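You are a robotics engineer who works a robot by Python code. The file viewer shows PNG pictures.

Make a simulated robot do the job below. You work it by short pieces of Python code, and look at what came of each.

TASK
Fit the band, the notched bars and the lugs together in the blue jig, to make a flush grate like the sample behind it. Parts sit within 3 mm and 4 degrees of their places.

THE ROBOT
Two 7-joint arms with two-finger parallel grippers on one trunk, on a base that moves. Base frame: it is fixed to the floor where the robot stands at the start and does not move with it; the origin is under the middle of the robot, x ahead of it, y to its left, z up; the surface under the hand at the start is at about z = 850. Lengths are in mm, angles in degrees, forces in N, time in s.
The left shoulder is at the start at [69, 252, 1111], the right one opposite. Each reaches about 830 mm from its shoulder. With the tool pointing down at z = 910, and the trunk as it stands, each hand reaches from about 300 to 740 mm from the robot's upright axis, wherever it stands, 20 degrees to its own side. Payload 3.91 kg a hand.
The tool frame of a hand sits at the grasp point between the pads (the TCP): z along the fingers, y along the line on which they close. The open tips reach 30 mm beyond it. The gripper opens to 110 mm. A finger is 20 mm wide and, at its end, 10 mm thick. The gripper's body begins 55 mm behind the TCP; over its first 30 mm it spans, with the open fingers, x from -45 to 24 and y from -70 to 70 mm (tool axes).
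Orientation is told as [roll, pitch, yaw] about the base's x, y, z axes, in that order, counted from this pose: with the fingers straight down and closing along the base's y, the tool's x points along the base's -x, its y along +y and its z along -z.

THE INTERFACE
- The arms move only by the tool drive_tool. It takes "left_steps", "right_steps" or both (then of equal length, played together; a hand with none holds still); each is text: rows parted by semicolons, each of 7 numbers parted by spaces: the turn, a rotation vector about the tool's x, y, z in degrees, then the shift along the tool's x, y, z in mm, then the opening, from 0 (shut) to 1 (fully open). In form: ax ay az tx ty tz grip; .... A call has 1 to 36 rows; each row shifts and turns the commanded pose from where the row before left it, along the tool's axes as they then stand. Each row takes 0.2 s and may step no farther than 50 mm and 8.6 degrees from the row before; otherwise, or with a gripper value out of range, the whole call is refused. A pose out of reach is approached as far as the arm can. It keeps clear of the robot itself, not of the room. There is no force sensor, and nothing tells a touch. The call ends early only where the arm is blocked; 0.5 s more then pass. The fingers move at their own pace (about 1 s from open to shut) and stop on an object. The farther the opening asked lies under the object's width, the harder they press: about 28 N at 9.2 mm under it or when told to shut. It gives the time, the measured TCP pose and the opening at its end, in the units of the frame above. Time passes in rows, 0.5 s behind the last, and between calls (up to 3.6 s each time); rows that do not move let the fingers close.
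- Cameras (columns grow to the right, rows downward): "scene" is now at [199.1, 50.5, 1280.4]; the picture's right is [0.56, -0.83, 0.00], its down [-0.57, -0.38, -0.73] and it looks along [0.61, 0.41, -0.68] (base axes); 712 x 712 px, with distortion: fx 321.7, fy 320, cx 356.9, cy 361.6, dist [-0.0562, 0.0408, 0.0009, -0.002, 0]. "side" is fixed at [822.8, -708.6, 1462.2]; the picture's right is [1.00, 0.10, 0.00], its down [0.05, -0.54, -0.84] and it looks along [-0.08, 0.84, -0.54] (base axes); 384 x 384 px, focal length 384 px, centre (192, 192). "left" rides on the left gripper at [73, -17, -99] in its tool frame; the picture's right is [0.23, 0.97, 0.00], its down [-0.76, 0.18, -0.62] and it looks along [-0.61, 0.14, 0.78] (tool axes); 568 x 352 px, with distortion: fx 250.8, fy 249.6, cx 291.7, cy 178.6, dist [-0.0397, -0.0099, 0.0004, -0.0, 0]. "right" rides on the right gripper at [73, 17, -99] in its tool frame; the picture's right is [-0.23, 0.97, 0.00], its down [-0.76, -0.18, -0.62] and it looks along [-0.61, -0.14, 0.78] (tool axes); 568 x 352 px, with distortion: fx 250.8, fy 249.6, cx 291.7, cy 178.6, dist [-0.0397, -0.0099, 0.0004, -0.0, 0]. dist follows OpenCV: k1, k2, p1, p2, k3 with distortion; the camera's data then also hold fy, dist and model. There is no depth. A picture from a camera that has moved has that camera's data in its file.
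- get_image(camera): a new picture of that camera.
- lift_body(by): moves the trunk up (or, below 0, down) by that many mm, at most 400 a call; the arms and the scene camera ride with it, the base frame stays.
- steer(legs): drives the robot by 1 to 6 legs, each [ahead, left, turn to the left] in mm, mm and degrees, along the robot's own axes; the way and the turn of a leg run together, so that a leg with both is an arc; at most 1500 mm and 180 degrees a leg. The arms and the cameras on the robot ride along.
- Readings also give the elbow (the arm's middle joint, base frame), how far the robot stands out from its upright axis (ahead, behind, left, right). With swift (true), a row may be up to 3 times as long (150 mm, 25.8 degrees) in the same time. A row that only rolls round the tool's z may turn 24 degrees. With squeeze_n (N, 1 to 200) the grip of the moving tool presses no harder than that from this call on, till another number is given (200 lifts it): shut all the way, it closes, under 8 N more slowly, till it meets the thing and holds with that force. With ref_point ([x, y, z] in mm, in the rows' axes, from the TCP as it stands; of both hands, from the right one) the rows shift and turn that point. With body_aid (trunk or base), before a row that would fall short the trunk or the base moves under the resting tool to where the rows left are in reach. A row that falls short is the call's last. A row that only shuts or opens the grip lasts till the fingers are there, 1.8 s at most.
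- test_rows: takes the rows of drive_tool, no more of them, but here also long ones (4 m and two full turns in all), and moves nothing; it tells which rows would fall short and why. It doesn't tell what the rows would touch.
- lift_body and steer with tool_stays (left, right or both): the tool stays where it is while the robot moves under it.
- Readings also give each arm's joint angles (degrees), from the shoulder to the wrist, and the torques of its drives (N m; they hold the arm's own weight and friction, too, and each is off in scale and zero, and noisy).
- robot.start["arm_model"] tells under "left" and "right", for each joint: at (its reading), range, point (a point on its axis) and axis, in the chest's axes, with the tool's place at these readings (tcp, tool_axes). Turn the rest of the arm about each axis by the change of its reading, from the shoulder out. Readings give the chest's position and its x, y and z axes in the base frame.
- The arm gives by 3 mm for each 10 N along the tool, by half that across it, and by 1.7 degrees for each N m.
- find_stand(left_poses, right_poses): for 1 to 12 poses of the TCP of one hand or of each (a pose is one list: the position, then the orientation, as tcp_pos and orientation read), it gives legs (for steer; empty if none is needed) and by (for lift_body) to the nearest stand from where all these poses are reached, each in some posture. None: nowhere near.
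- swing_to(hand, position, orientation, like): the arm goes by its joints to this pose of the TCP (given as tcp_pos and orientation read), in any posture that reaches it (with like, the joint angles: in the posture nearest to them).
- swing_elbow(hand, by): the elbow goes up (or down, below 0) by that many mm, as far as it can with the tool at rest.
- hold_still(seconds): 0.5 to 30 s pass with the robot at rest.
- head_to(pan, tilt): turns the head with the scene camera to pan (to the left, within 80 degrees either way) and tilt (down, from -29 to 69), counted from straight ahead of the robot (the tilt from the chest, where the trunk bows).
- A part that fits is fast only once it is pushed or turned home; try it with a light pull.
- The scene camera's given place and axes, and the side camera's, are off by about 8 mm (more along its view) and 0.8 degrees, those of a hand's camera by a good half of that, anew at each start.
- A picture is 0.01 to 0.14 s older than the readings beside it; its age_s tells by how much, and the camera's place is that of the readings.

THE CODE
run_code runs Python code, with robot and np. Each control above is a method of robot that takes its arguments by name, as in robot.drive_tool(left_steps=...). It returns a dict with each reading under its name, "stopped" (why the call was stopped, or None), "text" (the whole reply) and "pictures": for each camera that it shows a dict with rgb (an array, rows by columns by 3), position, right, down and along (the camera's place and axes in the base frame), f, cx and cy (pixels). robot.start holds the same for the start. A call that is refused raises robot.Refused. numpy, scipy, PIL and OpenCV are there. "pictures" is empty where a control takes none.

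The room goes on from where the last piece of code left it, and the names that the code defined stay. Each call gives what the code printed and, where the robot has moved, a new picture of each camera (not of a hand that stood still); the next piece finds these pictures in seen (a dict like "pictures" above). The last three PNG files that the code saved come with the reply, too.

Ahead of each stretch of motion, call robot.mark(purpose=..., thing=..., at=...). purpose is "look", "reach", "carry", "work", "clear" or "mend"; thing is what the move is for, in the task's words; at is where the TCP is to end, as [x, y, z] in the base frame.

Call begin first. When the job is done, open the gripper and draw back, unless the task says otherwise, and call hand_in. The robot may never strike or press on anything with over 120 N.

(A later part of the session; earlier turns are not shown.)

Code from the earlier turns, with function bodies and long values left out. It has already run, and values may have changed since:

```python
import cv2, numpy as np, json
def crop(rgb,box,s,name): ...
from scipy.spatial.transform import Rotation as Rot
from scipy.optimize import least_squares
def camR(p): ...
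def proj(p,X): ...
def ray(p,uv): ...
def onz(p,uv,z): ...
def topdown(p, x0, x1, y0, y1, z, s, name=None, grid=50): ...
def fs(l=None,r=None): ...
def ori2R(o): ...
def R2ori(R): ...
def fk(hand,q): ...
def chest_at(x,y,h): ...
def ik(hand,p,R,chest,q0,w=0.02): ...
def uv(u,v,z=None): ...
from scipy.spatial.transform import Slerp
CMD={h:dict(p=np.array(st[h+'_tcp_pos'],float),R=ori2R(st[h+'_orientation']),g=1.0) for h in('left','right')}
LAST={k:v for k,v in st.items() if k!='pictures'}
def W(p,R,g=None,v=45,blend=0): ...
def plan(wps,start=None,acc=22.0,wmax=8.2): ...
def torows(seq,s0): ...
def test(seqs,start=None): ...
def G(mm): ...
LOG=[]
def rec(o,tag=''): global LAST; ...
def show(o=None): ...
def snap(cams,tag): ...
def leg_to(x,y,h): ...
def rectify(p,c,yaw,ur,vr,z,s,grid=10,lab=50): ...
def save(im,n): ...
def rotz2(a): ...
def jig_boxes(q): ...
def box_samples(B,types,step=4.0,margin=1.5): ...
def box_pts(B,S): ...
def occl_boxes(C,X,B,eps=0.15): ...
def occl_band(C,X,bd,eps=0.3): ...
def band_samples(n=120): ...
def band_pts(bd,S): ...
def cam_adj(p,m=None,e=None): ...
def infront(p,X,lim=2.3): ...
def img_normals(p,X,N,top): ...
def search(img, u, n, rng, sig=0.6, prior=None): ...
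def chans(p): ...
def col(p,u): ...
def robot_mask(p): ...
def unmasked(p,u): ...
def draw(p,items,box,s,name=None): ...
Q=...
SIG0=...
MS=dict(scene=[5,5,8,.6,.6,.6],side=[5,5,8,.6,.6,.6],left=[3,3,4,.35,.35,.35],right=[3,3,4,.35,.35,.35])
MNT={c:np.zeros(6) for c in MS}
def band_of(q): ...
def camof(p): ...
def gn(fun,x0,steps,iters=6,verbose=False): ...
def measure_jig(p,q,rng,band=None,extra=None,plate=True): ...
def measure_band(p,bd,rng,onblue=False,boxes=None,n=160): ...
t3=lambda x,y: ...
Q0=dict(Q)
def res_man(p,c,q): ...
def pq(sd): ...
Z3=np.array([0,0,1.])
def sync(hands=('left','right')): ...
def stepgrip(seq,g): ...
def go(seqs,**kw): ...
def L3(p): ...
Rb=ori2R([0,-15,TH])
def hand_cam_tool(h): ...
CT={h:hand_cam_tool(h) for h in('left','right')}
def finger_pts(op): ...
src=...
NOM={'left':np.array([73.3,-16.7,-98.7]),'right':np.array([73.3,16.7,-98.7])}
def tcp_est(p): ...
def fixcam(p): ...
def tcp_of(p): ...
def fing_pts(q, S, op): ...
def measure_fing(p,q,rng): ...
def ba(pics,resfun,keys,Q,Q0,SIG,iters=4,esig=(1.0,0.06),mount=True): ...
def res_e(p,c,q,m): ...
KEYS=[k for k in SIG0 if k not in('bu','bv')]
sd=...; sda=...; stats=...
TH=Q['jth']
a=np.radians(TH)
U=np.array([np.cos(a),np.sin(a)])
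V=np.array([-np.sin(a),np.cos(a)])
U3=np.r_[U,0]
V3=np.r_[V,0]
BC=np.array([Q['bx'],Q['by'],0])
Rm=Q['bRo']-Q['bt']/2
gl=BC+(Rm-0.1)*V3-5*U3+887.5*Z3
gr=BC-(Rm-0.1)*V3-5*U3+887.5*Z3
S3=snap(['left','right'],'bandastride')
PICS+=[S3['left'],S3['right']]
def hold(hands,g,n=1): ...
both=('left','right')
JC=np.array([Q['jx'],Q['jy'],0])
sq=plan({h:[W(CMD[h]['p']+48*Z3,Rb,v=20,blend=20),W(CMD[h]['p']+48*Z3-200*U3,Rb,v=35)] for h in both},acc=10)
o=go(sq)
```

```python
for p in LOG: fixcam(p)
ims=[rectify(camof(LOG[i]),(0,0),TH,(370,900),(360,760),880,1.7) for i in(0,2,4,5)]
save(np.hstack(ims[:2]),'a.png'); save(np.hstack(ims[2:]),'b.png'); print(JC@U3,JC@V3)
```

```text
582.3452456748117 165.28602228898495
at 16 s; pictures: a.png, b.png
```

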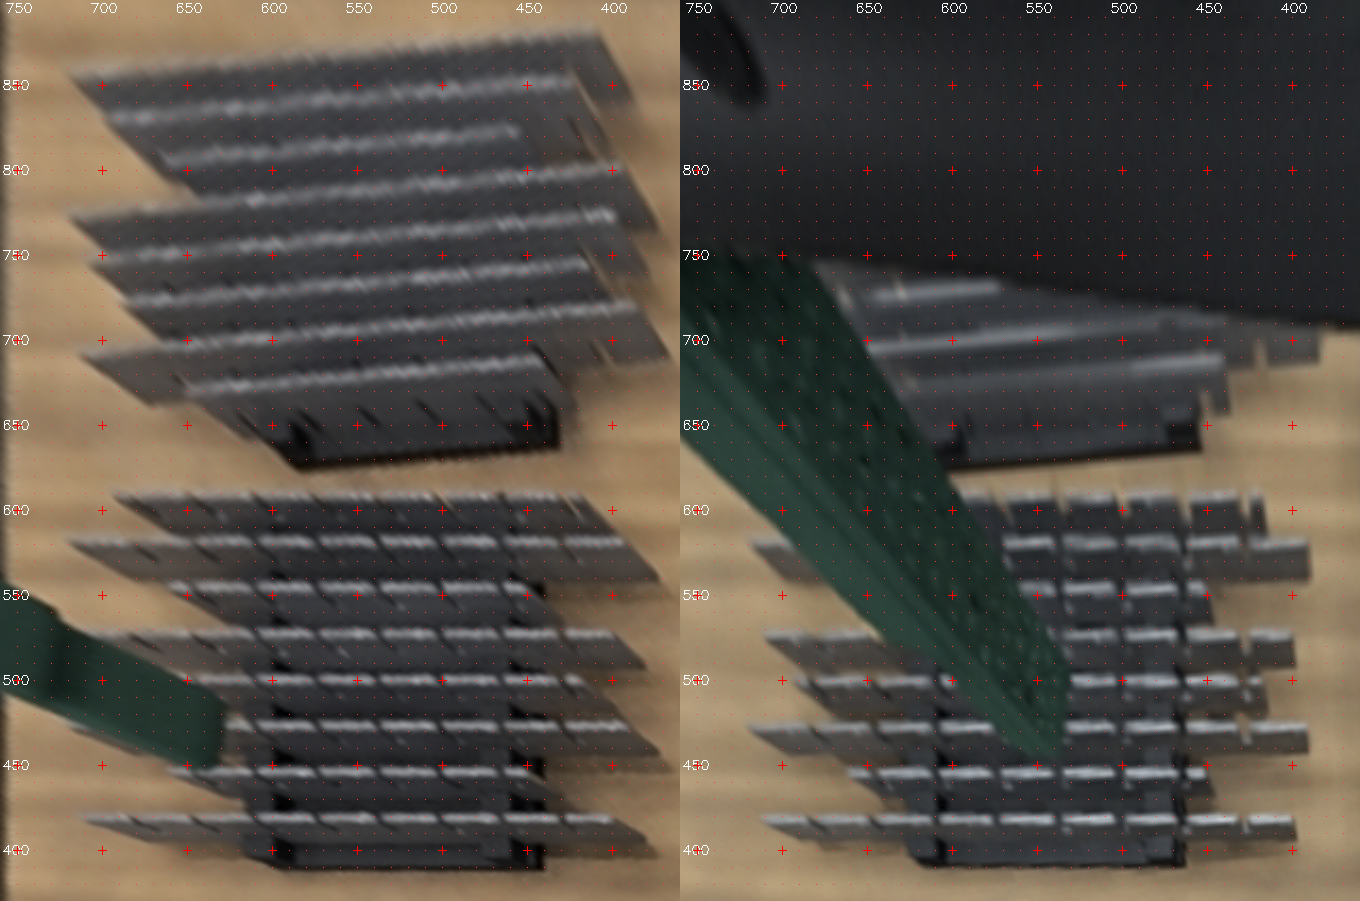

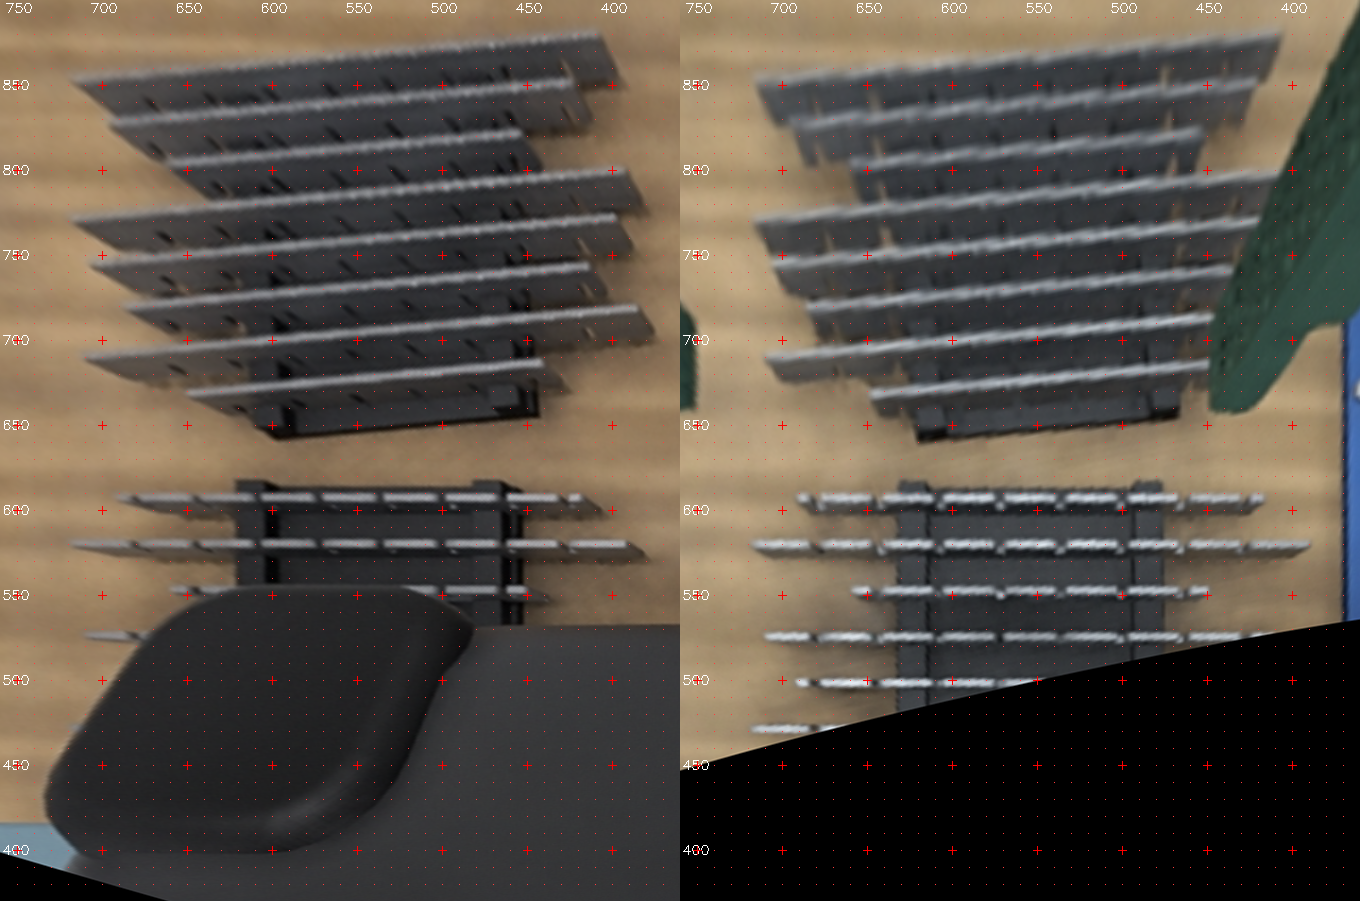

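```python
def uv(u,v,z=None):
    p=u*U+v*V
    return p if z is None else np.r_[p,z]
def track(hand,poses,ch,q0):
    out=[]; q=np.array(q0,float); prev=None
    for p,R in poses:
        if prev is not None:
            for t in (0.25,0.5,0.75):
                Rt=Slerp([0,1],Rot.from_matrix([prev[1],R]))(t).as_matrix(); q,_,_=ik(hand,prev[0]*(1-t)+p*t,Rt,ch,0.7*q+0.3*np.r_[q0[:3],q[3:]],w=0.02)
        q,e,pts=ik(hand,p,R,ch,0.7*q+0.3*np.r_[q0[:3],q[3:]]); out.append((q.round(0),round(e,1),pts[3].round(0))); prev=(p,R)
    return out
q0=[118.6,41.7,-87.9,115.3,76.1,-87.8,74.2]
for (su,sv,sh) in((100,165,0),(110,190,0)):
  ch=chest_at(*uv(su,sv),TH+sh)
  for yw in(-90,90):
    print('stand',su,sv,sh,'pick yaw',yw)
    Rp=ori2R([0,0,TH+yw]); R0_=ori2R([0,0,TH])
    for r in track('left',[(uv(582,333,900),R0_),(uv(607,554,900),Rp),(uv(582,39,900),R0_),(uv(418,554,900),Rp),(uv(418,554,960),Rp),(uv(582,291,900),R0_)],ch,q0): print('   ',*r)
```

```text
stand 100 165 0 pick yaw -90
    [115.  40. -88. 109.  87. -90.  69.] 0.0 [ 355.  663. 1091.]
    [116.  65. -90. 100.  88. -88. -55.] 0.0 [ 239.  745. 1101.]
    [116.  -9. -89.  69.  86. -90.  79.] 0.0 [ 442.  398. 1091.]
    [116.  93. -91. 138.  87. -87. -45.] 0.0 [  77.  769. 1109.]
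    [122.  93. -84. 138.  97. -96. -44.] 0.0 [  79.  769. 1114.]
    [116.  33. -89. 106.  87. -90.  73.] 0.0 [ 380.  634. 1094.]
stand 100 165 0 pick yaw 90
    [115.  40. -88. 109.  87. -90.  69.] 0.0 [ 355.  663. 1091.]
    [115.  65. -88. 100.  88. -88. 125.] 0.0 [ 239.  745. 1099.]
    [116.  -9. -90.  69.  88. -89.  79.] 0.0 [ 442.  399. 1095.]
    [115.  93. -91. 138.  87. -87. 135.] 0.0 [  77.  769. 1109.]
    [122.  93. -84. 138.  97. -96. 136.] 0.0 [  79.  769. 1114.]
    [116.  33. -90. 106.  87. -89.  73.] 0.0 [ 380.  634. 1096.]
stand 110 190 0 pick yaw -90
    [115.  37. -88. 110.  87. -90.  73.] 0.0 [ 374.  675. 1090.]
    [116.  64. -90. 104.  88. -88. -50.] 0.0 [ 250.  769. 1101.]
    [116. -14. -89.  66.  86. -90.  79.] 0.0 [ 445.  400. 1091.]
    [119.  90. -94. 141.  87. -87. -39.] 4.6 [  99.  796. 1107.]
    [129.  90. -91. 141.  98. -96. -39.] 3.1 [ 100.  796. 1115.]
    [117.  30. -91. 107.  88. -88.  77.] 0.0 [ 398.  643. 1100.]
stand 110 190 0 pick yaw 90
    [115.  37. -88. 110.  87. -90.  73.] 0.0 [ 374.  675. 1090.]
    [115.  64. -88. 104.  88. -89. 130.] 0.0 [ 250.  769. 1099.]
    [116. -14. -90.  66.  88. -89.  79.] 0.0 [ 445.  400. 1095.]
    [118.  90. -93. 141.  87. -87. 141.] 4.7 [  99.  796. 1107.]
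    [129.  90. -91. 141.  98. -96. 141.] 3.1 [ 100.  796. 1115.]
    [117.  30. -92. 107.  88. -88.  77.] 0.0 [ 398.  643. 1101.]
at 16 s; pictures: none, as the robot has not moved
```

```python
d=JC-(BC-200*U3); x0,y0,h0=LAST['robot x, y, heading']; lg=leg_to(x0+d[0],y0+d[1],h0); print(lg)
robot.mark(purpose='carry',thing='band',at=L3(JC+Rm*V3-5*U3+896*Z3))
before={h:dict(CMD[h]) for h in both}; rb0=LAST['robot x, y, heading']
o=rec(robot.steer(legs=[lg])); show()
def rebase(rb0,rb1,hands=both):
    Rz=Rot.from_euler('z',rb1[2]-rb0[2],degrees=True).as_matrix()
    for h in hands:
        CMD[h]['p']=Rz@(CMD[h]['p']-[rb0[0],rb0[1],0])+[rb1[0],rb1[1],0]; CMD[h]['R']=Rz@CMD[h]['R']
rebase(rb0,LAST['robot x, y, heading'])
S5=snap(['scene','left','right','side'],'bandover')
for h in both: fixcam(S5[h]); print(h,CMD[h]['p'],S5[h]['tcp'][0],R2ori(S5[h]['tcp'][1]))
```

```text
[-204.78559134501947, 8.963555271974563, 0.0]
stopped None | time 17.6 | left_tcp_pos [526.3, 408.9, 934.8] | left_orientation [0.1, -14.9, 8.1] | left_opening 4.2 | right_tcp_pos [572.3, 77.0, 934.7] | right_orientation [-0.1, -14.9, 7.7] | right_opening 4.4 | robot x, y, heading [53.1, 176.7, 7.6] | left_joint angles [118.5, 41.7, -87.9, 115.3, 76.1, -87.7, 74.1] | right_joint angles [122.4, 42.3, -92.7, 115.2, 77.8, -84.3, 73.5] | chest position [100.7, 184.7, 1119.1] | 
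left [526.52 407.34 935.5 ] [525.49 408.28 934.39] [  0.07 -14.89   8.07]
right [573.44  75.45 935.5 ] [572.43  76.59 934.32] [ -0.11 -14.87   7.78]
at 18 s; pictures: scene, right, left, side
```

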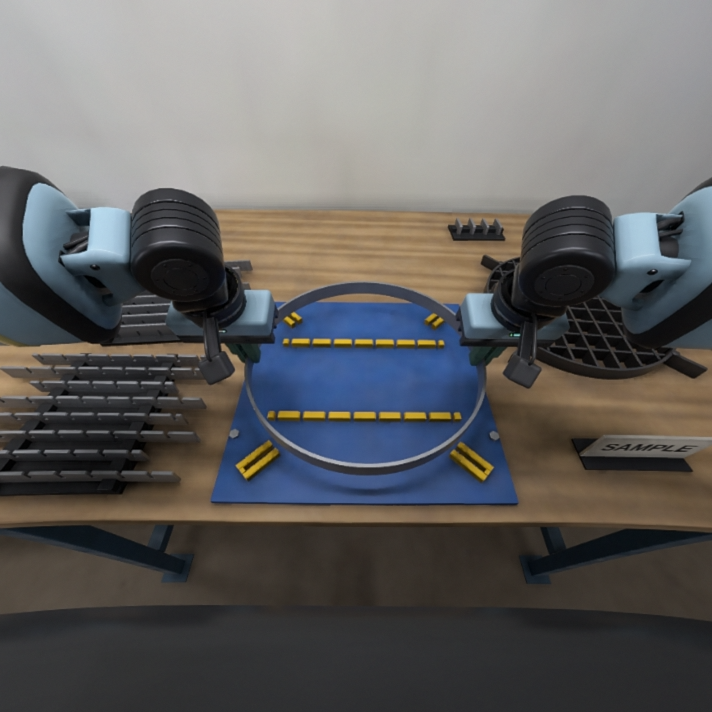

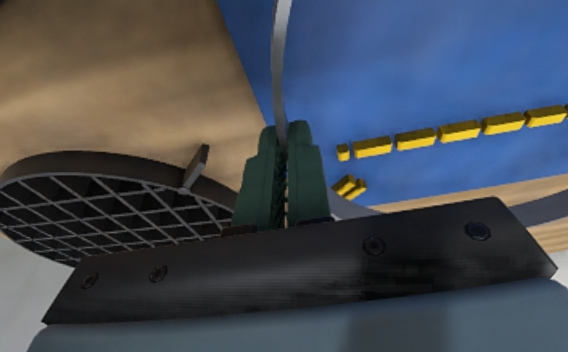

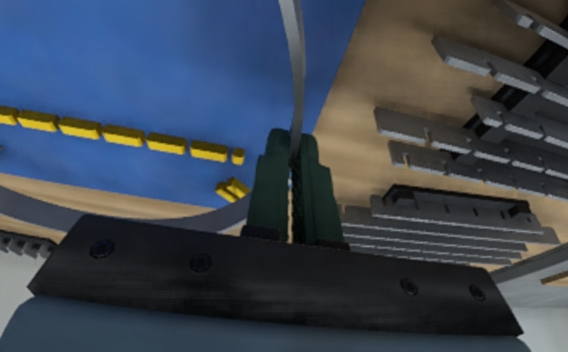

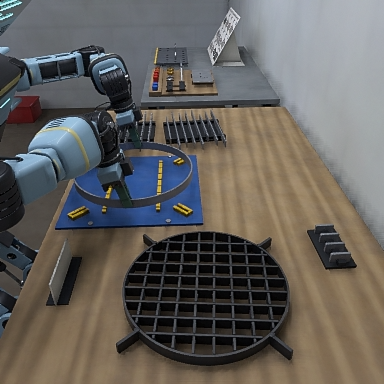

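```python
def add(**kw):
    for k,(v,s) in kw.items(): Q[k]=v; Q0[k]=v; SIG0[k]=s
add(b2x=(554.3,5),b2y=(243,5),b2z=(897,5),b2a=(0,0.03),b2b=(0,0.03))
def band2(q): return [q['b2x'],q['b2y'],q['bRo']-q['bt'],q['bRo'],q['b2z'],q['b2z']+q['bh'],q['b2a'],q['b2b']]
S5['scene']['polys']=[[[0,603],[712,603],[712,712],[0,712]],[[0,160],[280,180],[280,345],[262,368],[200,390],[0,350]],[[712,160],[457,180],[457,345],[470,368],[540,395],[712,350]]]
S5['side']['polys']=[[[0,0],[145,0],[145,150],[135,210],[115,210],[100,180],[0,240]]]; S5['side']['esig']=[.01]*3+[.001]*3
new=[S5[c] for c in('scene','left','right','side')]
for p in new: p['bandf']=band2
def measure_band2(p,bd,rng,boxes=None,n=200):
    c=camof(p); C=c['position']; S=band_samples(n); X,N=band_pts(bd,S); top=S[:,2]==1
    face=((C-X)*N).sum(1)/np.linalg.norm(C-X,axis=1)
    bb=list(bd[:6]); bb[4]+=1; bb[5]-=1
    ok=infront(c,X)&(top|(face>0.1))&~occl_band(C,X,bb)
    if boxes is not None: ok&=~occl_boxes(C,X,boxes,-0.5)
    S,X,N,top,face=S[ok],X[ok],N[ok],top[ok],face[ok]
    u,nn=img_normals(c,X,N,top); ch=chans(p); co=col(p,u+(rng+1.5)*nn); blue=co[:,2]>co[:,0]*1.45; wood=(co[:,0]>co[:,2]*1.25)&(co[:,2]>co[:,0]*0.45)
    off=np.zeros(len(S)); sr=np.zeros(len(S)); side=top&(face>0.1); sil=top&(face<0.0)
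    for m,k in((side,'Y'),(sil&blue,'R'),(sil&wood,'B'),(~top&blue,'RB'),(~top&wood,'nR')):
        if m.any(): off[m],sr[m]=search(ch[k],u[m],nn[m],rng)
    e=u+off[:,None]*nn; good=unmasked(p,e)&(sr>3.5)
    return S[good],e[good],nn[good]
for p in (S3['left'],S3['right']):
    p['mf']=measure_fing(p,Q,2); p['mb']=measure_band2(p,band_of(Q),2.5)
PICS+=new
KEYS=[k for k in SIG0 if k not in('bu','bv')]
for rng in (3.5,2.5,1.5):
    for p in new:
        p['mj']=measure_jig(p,Q,min(rng,2.5),band=band2(Q)); p['mb']=measure_band2(p,band2(Q),rng)
    sd,stats,sda=ba(PICS,res_e,KEYS,Q,Q0,SIG0,iters=3)
pq(sd); print(Q['b2a'],Q['b2b'],stats,MNT); print([p['e'].round(2) for p in PICS[-6:]])
for i,(p,z,s) in enumerate(zip(new,((200,270,530,510),(0,0,400,250),(200,0,568,250)),(4,3,3))):
    c=camof(p); Xb,_=band_pts(band2(Q),p['mb'][0]); draw(p,[(proj(c,Xb),(0,255,0)),(p['mb'][1],(255,0,0)),(p['mj'][1],(255,0,0))],z,s,'abc'[i]+'.png')
for h in both: print(h,tcp_of(S5[h])[0])
```

```text
{'jx': (554.54, 0.48), 'jy': (243.43, 0.3), 'jth': (7.84, 0.05), 'zp': (858.09, 0.83), 'zt': (849.88, 0.84), 'ph': (189.05, 0.2), 'pitch': (35.87, 0.05), 'co': (72.02, 0.08), 'cw': (10.36, 0.08), 'chh': (9.82, 0.11), 'slot': (5.25, 0.14), 'ce': (9.13, 0.24), 'r0': (170.65, 0.22), 'r1': (222.07, 0.26), 'pw': (8.79, 0.1), 'pg': (7.1, 0.15), 'phh': (10.19, 0.13), 'pe': (5.81, 0.3), 'bx': (957.15, 0.68), 'by': (288.14, 0.32), 'bRo': (170.05, 0.18), 'bt': (4.51, 0.08), 'bh': (25.14, 0.12), 'fd': (0.97, 0.2), 'ft': (29.82, 0.64), 'fw': (9.72, 0.1), 'b2x': (554.52, 0.52), 'b2y': (242.89, 0.31), 'b2z': (897.05, 0.86), 'b2a': (0.0, 0.0), 'b2b': (0.0, 0.0)}
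0.0012985043431246695 0.0007881038893239023 [(1124, 0.26), (573, 0.39), (410, 0.42), (1059, 0.29), (811, 0.2), (303, 0.38), (601, 0.27), (865, 0.19), (231, 0.29), (174, 0.33), (95, 0.3), (74, 0.53), (974, 0.29), (262, 0.51), (223, 0.51), (558, 0.26)] {'scene': array([-10.45,   6.61,  -0.62,  -0.23,   0.19,  -0.71]), 'side': array([-0.88,  0.05,  4.14, -0.14, -0.31,  0.41]), 'left': array([ 0.4 , -3.19,  1.36, -0.55,  0.01,  0.36]), 'right': array([ 2.48,  0.86,  3.74, -0.44,  0.21, -0.19])}
[array([ 0.13, -0.1 ,  0.  ,  0.01,  0.01,  0.  ]), array([0.08, 0.47, 0.13, 0.  , 0.  , 0.  ]), array([-0.08, -0.08,  0.32, -0.01,  0.03, -0.01]), array([ 0.26, -0.4 ,  0.67, -0.  , -0.05, -0.  ]), array([-0.64, -0.19, -0.25,  0.02, -0.01,  0.  ]), array([ 0., -0., -0., -0., -0., -0.])]
left [525.82 407.87 935.14]
right [571.8   76.44 934.08]
at 18 s; pictures: a.png, b.png, c.png
```

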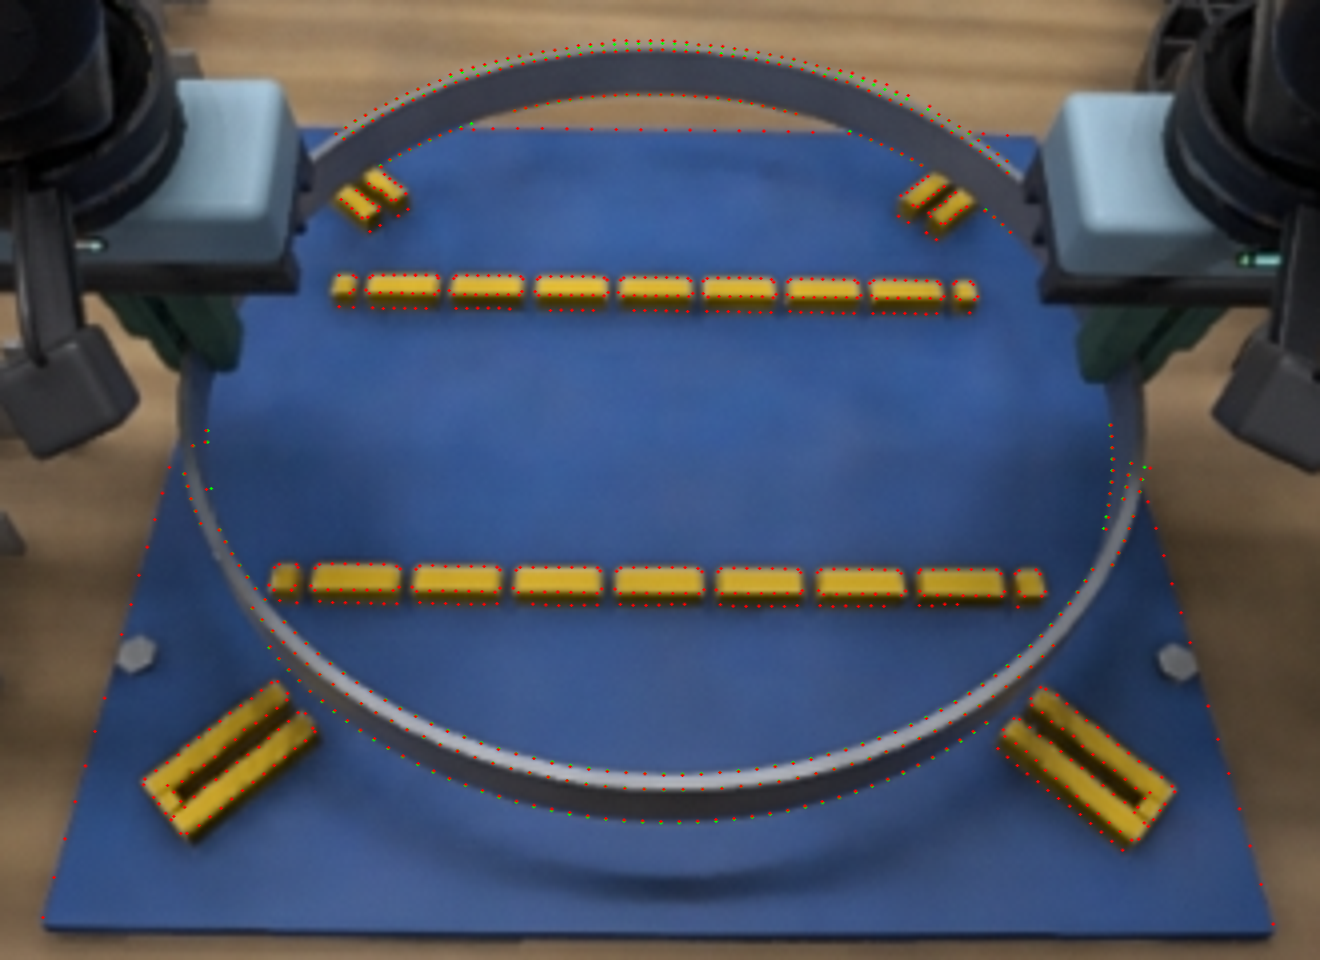

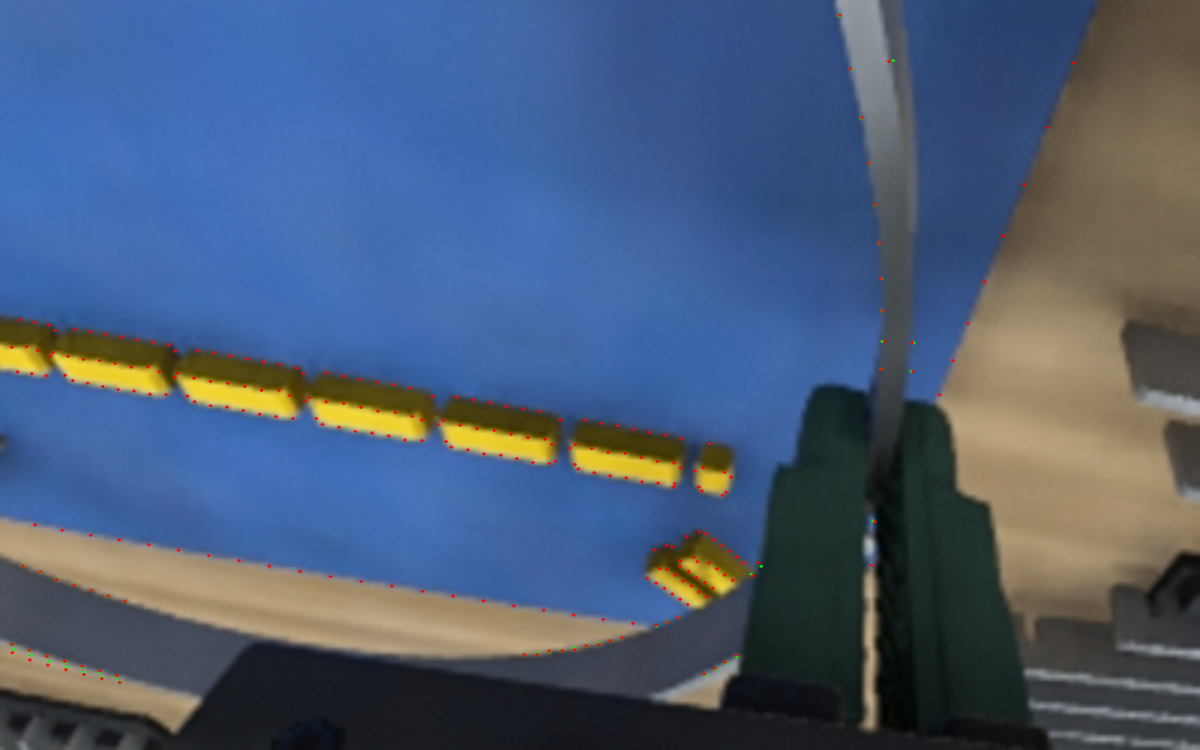

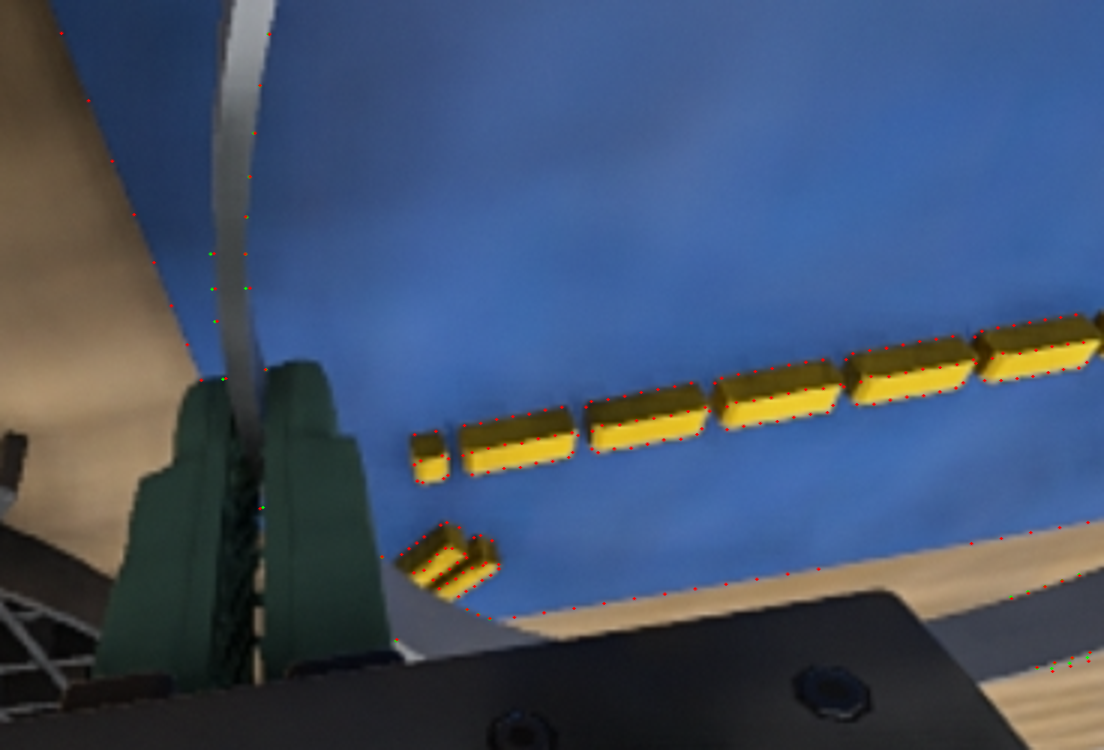

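```python
for h in both: t,R=tcp_of(S5[h]); CMD[h]['p']=np.r_[t[:2],935.5]
JC=np.array([Q['jx'],Q['jy'],0]); d=np.array([Q['jx']-Q['b2x'],Q['jy']-Q['b2y'],0])
sq=plan({h:[W(CMD[h]['p']+d-24*Z3,CMD[h]['R'],v=15,blend=3),W(CMD[h]['p']+d-39.7*Z3,CMD[h]['R'],v=4)] for h in both},acc=8)
o=go(sq); print(o['left_joint torques'],o['right_joint torques'])
S6=snap(['scene','left','right','side'],'banddown')
S6['scene']['polys']=[[[0,603],[712,603],[712,712],[0,712]],[[0,160],[285,180],[285,365],[268,388],[200,410],[0,380]],[[712,160],[450,180],[450,365],[465,388],[540,415],[712,380]]]
S6['side']['polys']=[[[0,0],[145,0],[145,150],[138,222],[115,222],[100,200],[0,260]]]; S6['side']['esig']=[.01]*3+[.001]*3
add(b3x=(554.5,5),b3y=(243.4,5),b3z=(858.5,5),b3a=(0,0.03),b3b=(0,0.03))
def band3(q): return [q['b3x'],q['b3y'],q['bRo']-q['bt'],q['bRo'],q['b3z'],q['b3z']+q['bh'],q['b3a'],q['b3b']]
new=[S6[c] for c in('scene','left','right','side')]
for p in new: fixcam(p); p['bandf']=band3
PICS+=new; KEYS=[k for k in SIG0 if k not in('bu','bv')]
for rng in (3,2,1.5):
    for p in new:
        p['mj']=measure_jig(p,Q,min(rng,2.5),band=band3(Q)); p['mb']=measure_band2(p,band3(Q),rng,boxes=jig_boxes(Q)[1:])
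    sd,stats,sda=ba(PICS,res_e,KEYS,Q,Q0,SIG0,iters=2)
pq(sd); print(Q['b3a'],Q['b3b'],stats[-4:],MNT); print([p['e'].round(2) for p in PICS[-4:]])
p=new[0]; crop(p['rgb'],(200,270,530,510),4,'a.png')
for h in both: print(h,tcp_of(S6[h])[0]-CMD[h]['p'])
```

```text
left 8 rows t= 19.6 cmd [525.8 408.4 895.8] read-cmd [ 1.  -0.2  0.1] [-0.01  0.1   0.04] open 4.2 q [114.3, 41.7, -89.9, 114.9, 71.2, -84.7, 74.5]
right 8 rows t= 19.6 cmd [571.8  77.  895.8] read-cmd [-0.3 -0.3 -0.9] [-0.11  0.09 -0.39] open 4.4 q [118.1, 42.1, -94.6, 114.8, 72.8, -81.5, 74.4]
[16.86, -0.88, 9.33, 0.63, -0.43, 0.73, 0.04] [20.04, -2.65, 7.44, 1.57, -0.07, 0.64, -0.12]
{'jx': (554.54, 0.46), 'jy': (243.34, 0.26), 'jth': (7.85, 0.04), 'zp': (858.08, 0.77), 'zt': (849.93, 0.78), 'ph': (189.1, 0.18), 'pitch': (35.87, 0.04), 'co': (72.0, 0.08), 'cw': (10.37, 0.07), 'chh': (9.92, 0.08), 'slot': (5.32, 0.13), 'ce': (9.09, 0.22), 'r0': (170.68, 0.21), 'r1': (222.03, 0.24), 'pw': (8.78, 0.09), 'pg': (7.13, 0.14), 'phh': (10.21, 0.12), 'pe': (5.77, 0.27), 'bx': (957.1, 0.65), 'by': (288.09, 0.31), 'bRo': (170.02, 0.17), 'bt': (4.52, 0.07), 'bh': (25.11, 0.11), 'fd': (0.97, 0.2), 'ft': (29.76, 0.63), 'fw': (9.72, 0.1), 'b2x': (554.52, 0.51), 'b2y': (242.8, 0.28), 'b2z': (897.11, 0.81), 'b2a': (0.0, 0.0), 'b2b': (0.0, 0.0), 'b3x': (554.93, 0.5), 'b3y': (243.4, 0.28), 'b3z': (857.18, 0.83), 'b3a': (0.0, 0.0), 'b3b': (0.0, 0.0)}
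0.0033983085797743722 0.0015901525207335412 [(920, 0.23), (186, 0.35), (161, 0.46), (507, 0.24)] {'scene': array([-10.32,   6.51,  -0.69,  -0.24,   0.19,  -0.72]), 'side': array([-0.78, -0.19,  4.21, -0.15, -0.31,  0.4 ]), 'left': array([ 0.4 , -3.15,  1.29, -0.56,  0.01,  0.37]), 'right': array([ 2.47,  0.92,  3.69, -0.42,  0.21, -0.21])}
[array([-0.09, -0.11,  0.13, -0.01,  0.02, -0.01]), array([ 0.  ,  0.42,  0.2 ,  0.02, -0.  , -0.  ]), array([-0.23,  0.08, -0.24, -0.01,  0.01,  0.02]), array([ 0.,  0., -0., -0., -0., -0.])]
left [ 0.53  0.1  -0.32]
right [ 0.12 -0.15 -1.29]
at 20 s; pictures: scene, right, left, side, a.png
```

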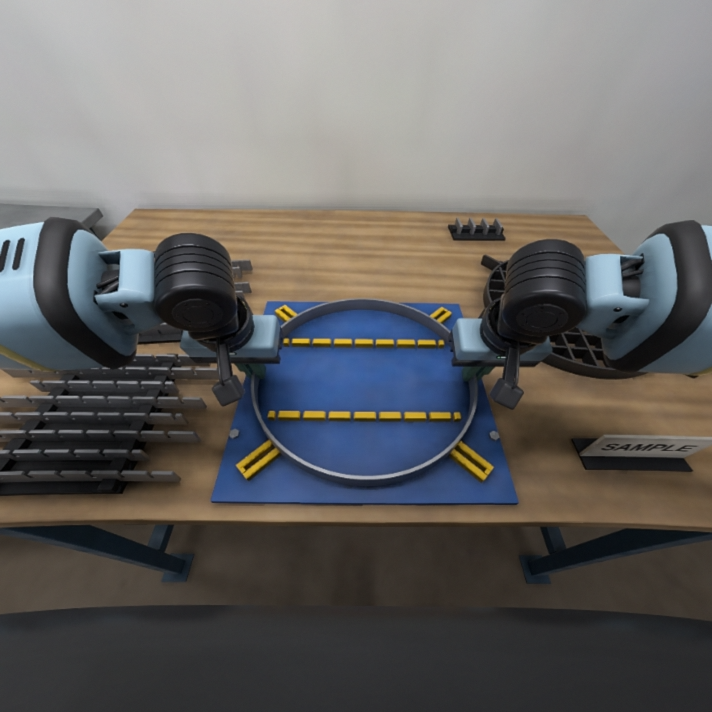

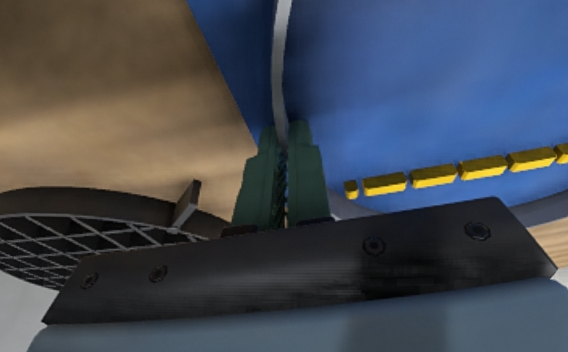

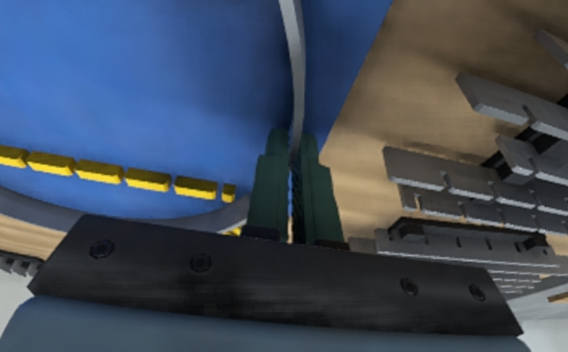

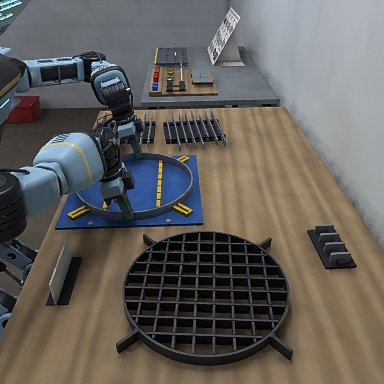

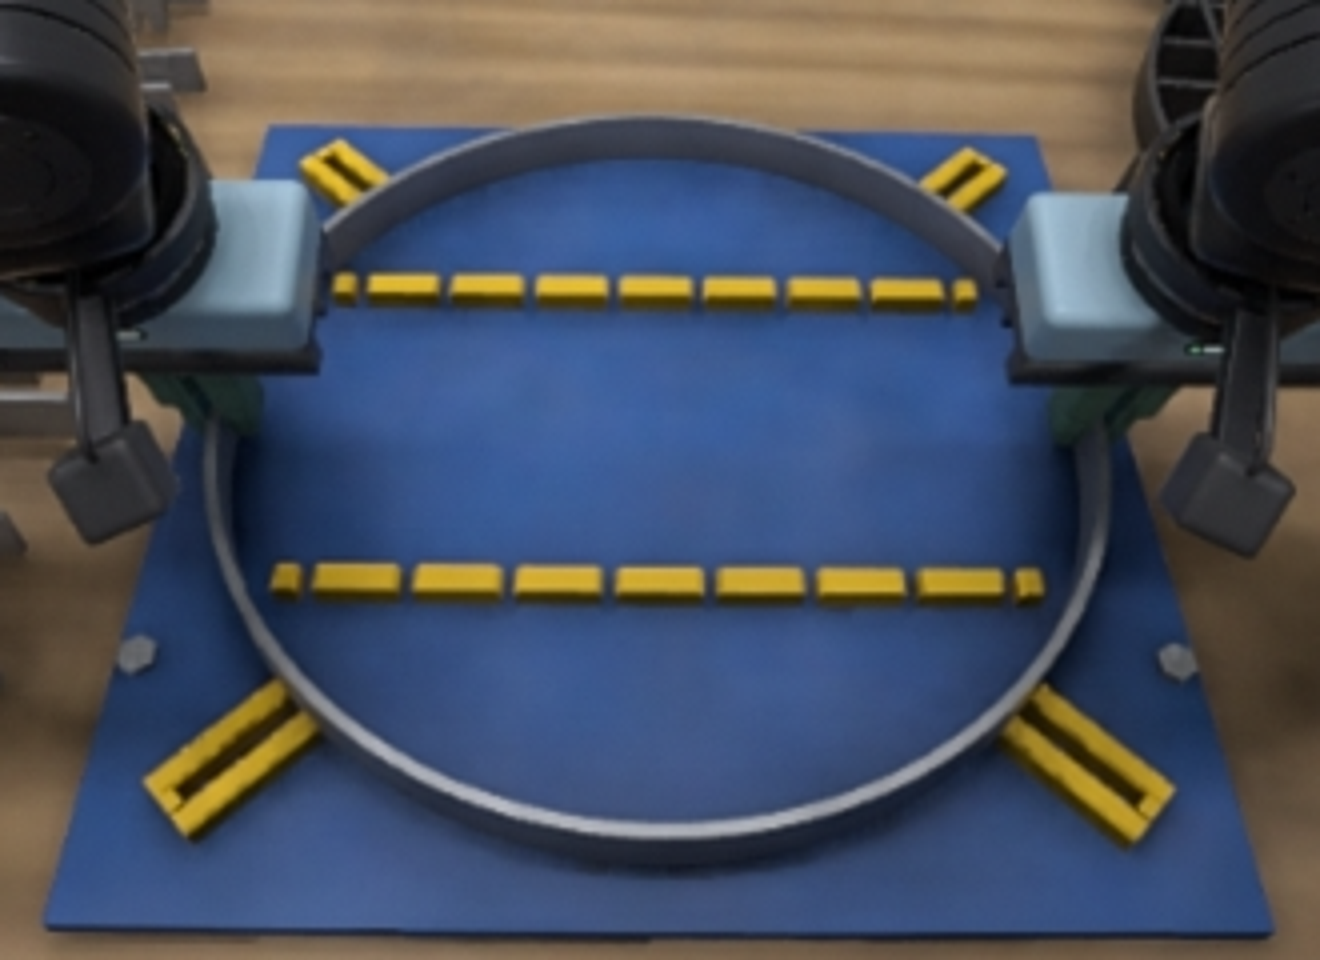

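```python
src=r'''
def bar_boxes(x,y,yaw,ztop,L,up,q):
    # up: notches open upward. returns boxes and the kinds of their top faces
    p=q['pitch']; w=q['bw']/2; H=25.0; nw=q['nw']
    ns=[(k-3.5)*p for k in range(8)]
    if L<230: ns=ns[1:-1]
    e=[-L/2]+[v for n in ns for v in(n-nw/2,n+nw/2)]+[L/2]; c,s=np.cos(np.radians(yaw)),np.sin(np.radians(yaw))
    zt=(ztop-H/2,ztop) if up else (ztop-H,ztop-H/2); zb=(ztop-H,ztop-H/2) if up else (ztop-H/2,ztop)
    B=[[x,y,yaw,L/2,w,*zb]]+[[x+c*(a+b)/2,y+s*(a+b)/2,yaw,(b-a)/2,w,*zt] for a,b in zip(e[::2],e[1::2])]
    return np.array(B,float)
def bar_samples(B,up,step=5.0):
    S=[]
    for i in (range(1,len(B)) if up else [0]):
        h=B[i,3]; n=max(1,int(2*(h-2)/step)+1); ts=np.linspace(-1,1,n)*(h-2)/h if n>1 else [0]
        for nv in(-1,1): S+=[[i,t,nv,1,0,nv] for t in ts]
        for nu in(-1,1): S+=[[i,nu,t,1,nu,0] for t in((-.2,.2) if up else (-.3,-.1,.1,.3))]
    return np.array(S,float)
def measure_bar(p,B,up,rng,occ=None,band=None,c=None,chan=None):
    c=c or camof(p); C=c['position']; S=bar_samples(B,up); X,N=box_pts(B,S); ok=infront(c,X)
    if occ is not None and len(occ): ok&=~occl_boxes(C,X,occ,-0.3)
    if band is not None: ok&=~occl_band(C,X,band,-0.3)
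    S,X,N=S[ok],X[ok],N[ok]
    if len(S)==0: return S,np.zeros((0,2)),np.zeros((0,2))
    u,n=img_normals(c,X,N,np.ones(len(S),bool)); ok=unmasked(p,u); S,X,N,u,n=S[ok],X[ok],N[ok],u[ok],n[ok]
    if len(S)==0: return S,u,n
    co=col(p,u+2.5*n); blue=co[:,2]>co[:,0]*1.4; wood=co[:,0]>co[:,2]*1.15; ch=chans(p); off=np.zeros(len(S)); sr=np.zeros(len(S))
    for m,k in((blue,'R'),(wood,'B'),(~blue&~wood,'Y')):
        if m.any(): off[m],sr[m]=search(ch[k],u[m],n[m],rng)
    e=u+off[:,None]*n; good=(sr>4)&~((co[:,0]>co[:,2]*1.8))
    return S[good],e[good],n[good]
def edge_res(c,B,m):
    S,e,n=m
    return ((proj(c,box_pts(B,S)[0])-e)*n).sum(1) if len(S) else np.zeros(0)
'''
open('lib4.py','w').write(src); exec(src)
CLS={'L':[1,3,0,2,1,3,0,2],'U':[3,0,2,1,0,3,2,1]}
add(bw=(4.2,0.6),nw=(5.4,1),L0=(328,3),L1=(310,3),L2=(274,3),L3=(209,3),rz=(880,3))
for k in range(8):
    c=uv(418+27*k,554.5); add(**{f'L{k}x':(c[0],3),f'L{k}y':(c[1],3),f'L{k}a':(TH+90,1.5)})
    c=uv(677.5+26.93*k,545+2.4*k); add(**{f'U{k}x':(c[0],3),f'U{k}y':(c[1],3),f'U{k}a':(TH+94.8,1.5)})
def rackbar(nm,q): return bar_boxes(q[nm+'x'],q[nm+'y'],q[nm+'a'],q['rz'],q['L%d'%CLS[nm[0]][int(nm[1])]],nm[0]=='L',q)
NAMES=[r+str(k) for r in 'LU' for k in range(8)]; INRACK=set(NAMES)
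def measure_racks(p,rng,names=None,present=None):
    present=present or p.setdefault('present',set(INRACK)); Bs={nm:rackbar(nm,Q) for nm in present}
    full={nm:np.r_[B[0,:5],B[:,5].min(),B[:,6].max()] for nm,B in Bs.items()}; p.setdefault('extra',{}); p.setdefault('mr',{})
    for nm in (names or present):
        m=measure_bar(p,Bs[nm],nm[0]=='L',rng,occ=np.array([full[o] for o in present if o!=nm]))
        if len(m[0])>=6: p['mr'][nm]=m
        else: p['mr'].pop(nm,None)
def fit_racks(pics,names,shape=True):
    for nm in names:
        keys=[nm+'x',nm+'y',nm+'a']; ps=[(camof(p),p['mr'][nm]) for p in pics if nm in p.get('mr',{})]
        def f(x):
            q=dict(Q); q.update(zip(keys,x)); B=rackbar(nm,q)
            return np.concatenate([edge_res(c,B,m)/0.5 for c,m in ps]+[[(x[i]-Q0[k])/SIG0[k] for i,k in enumerate(keys)]])
        s=least_squares(f,[Q[k] for k in keys],loss='cauchy'); Q.update(zip(keys,map(float,s.x)))
    if shape:
        keys=['bw','nw','L0','L1','L2','L3','rz']; cs={id(p):camof(p) for p in pics}
        def f(x):
            q=dict(Q); q.update(zip(keys,x)); Bs={nm:rackbar(nm,q) for nm in names}
            return np.concatenate([edge_res(cs[id(p)],Bs[nm],m)/0.5 for p in pics for nm,m in p.get('mr',{}).items() if nm in names])
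        s=least_squares(f,[Q[k] for k in keys],loss='cauchy'); Q.update(zip(keys,map(float,s.x))); print(dict(zip(keys,s.x.round(2))),np.median(abs(s.fun)))
LOG[0]['polys']=[[[0,60],[120,160],[160,335],[120,335],[0,260]]]
LOG[4]['polys']+=[[[0,60],[120,160],[160,335],[120,335],[0,260]],[[10,440],[100,408],[170,410],[215,450],[215,480],[0,520]]]
RP=[LOG[i] for i in(0,2,4,5,6,8,9)]+[S5['scene'],S5['left'],S6['scene'],S6['left']]
for rng in (2.5,2,1.5):
    for p in RP: measure_racks(p,rng)
    fit_racks(RP,NAMES)
for nm in NAMES: print(nm,round(Q[nm+'x']*U[0]+Q[nm+'y']*U[1],2),round(Q[nm+'x']*V[0]+Q[nm+'y']*V[1],2),round(Q[nm+'a']-TH-90,2))
def draw_racks(p,box,s,name):
    c=camof(p); it=[]
    for nm,m in p['mr'].items(): it+=[(proj(c,box_pts(rackbar(nm,Q),m[0])[0]),(0,255,0)),(m[1],(255,0,0))]
    draw(p,it,box,s,name)
draw_racks(LOG[5],(130,0,440,235),4.5,'a.png'); draw_racks(S5['left'],(330,0,568,250),5,'b.png'); draw_racks(S5['scene'],(0,330,220,500),6,'c.png')
```

```text
{'bw': np.float64(4.85), 'nw': np.float64(5.61), 'L0': np.float64(328.31), 'L1': np.float64(310.83), 'L2': np.float64(274.84), 'L3': np.float64(209.81), 'rz': np.float64(880.4)} 0.5701491823181435
{'bw': np.float64(4.88), 'nw': np.float64(5.64), 'L0': np.float64(328.06), 'L1': np.float64(311.11), 'L2': np.float64(274.61), 'L3': np.float64(210.15), 'rz': np.float64(880.69)} 0.5312452641401859
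{'bw': np.float64(4.88), 'nw': np.float64(5.72), 'L0': np.float64(327.81), 'L1': np.float64(311.29), 'L2': np.float64(274.44), 'L3': np.float64(210.2), 'rz': np.float64(880.91)} 0.5039346788205438
L0 418.69 555.19 -0.05
L1 445.78 555.38 -0.04
L2 472.88 555.14 -0.02
L3 499.8 555.08 0.13
L4 526.59 554.84 -0.07
L5 553.62 554.71 -0.06
L6 580.73 554.7 0.02
L7 607.86 554.59 0.06
U0 678.04 545.4 4.98
U1 704.91 548.48 4.91
U2 731.73 550.38 4.92
U3 758.59 553.0 4.9
U4 785.56 556.04 4.88
U5 812.45 557.62 4.89
U6 839.43 559.84 4.91
U7 866.66 563.1 4.76
at 20 s; pictures: a.png, b.png, c.png
```

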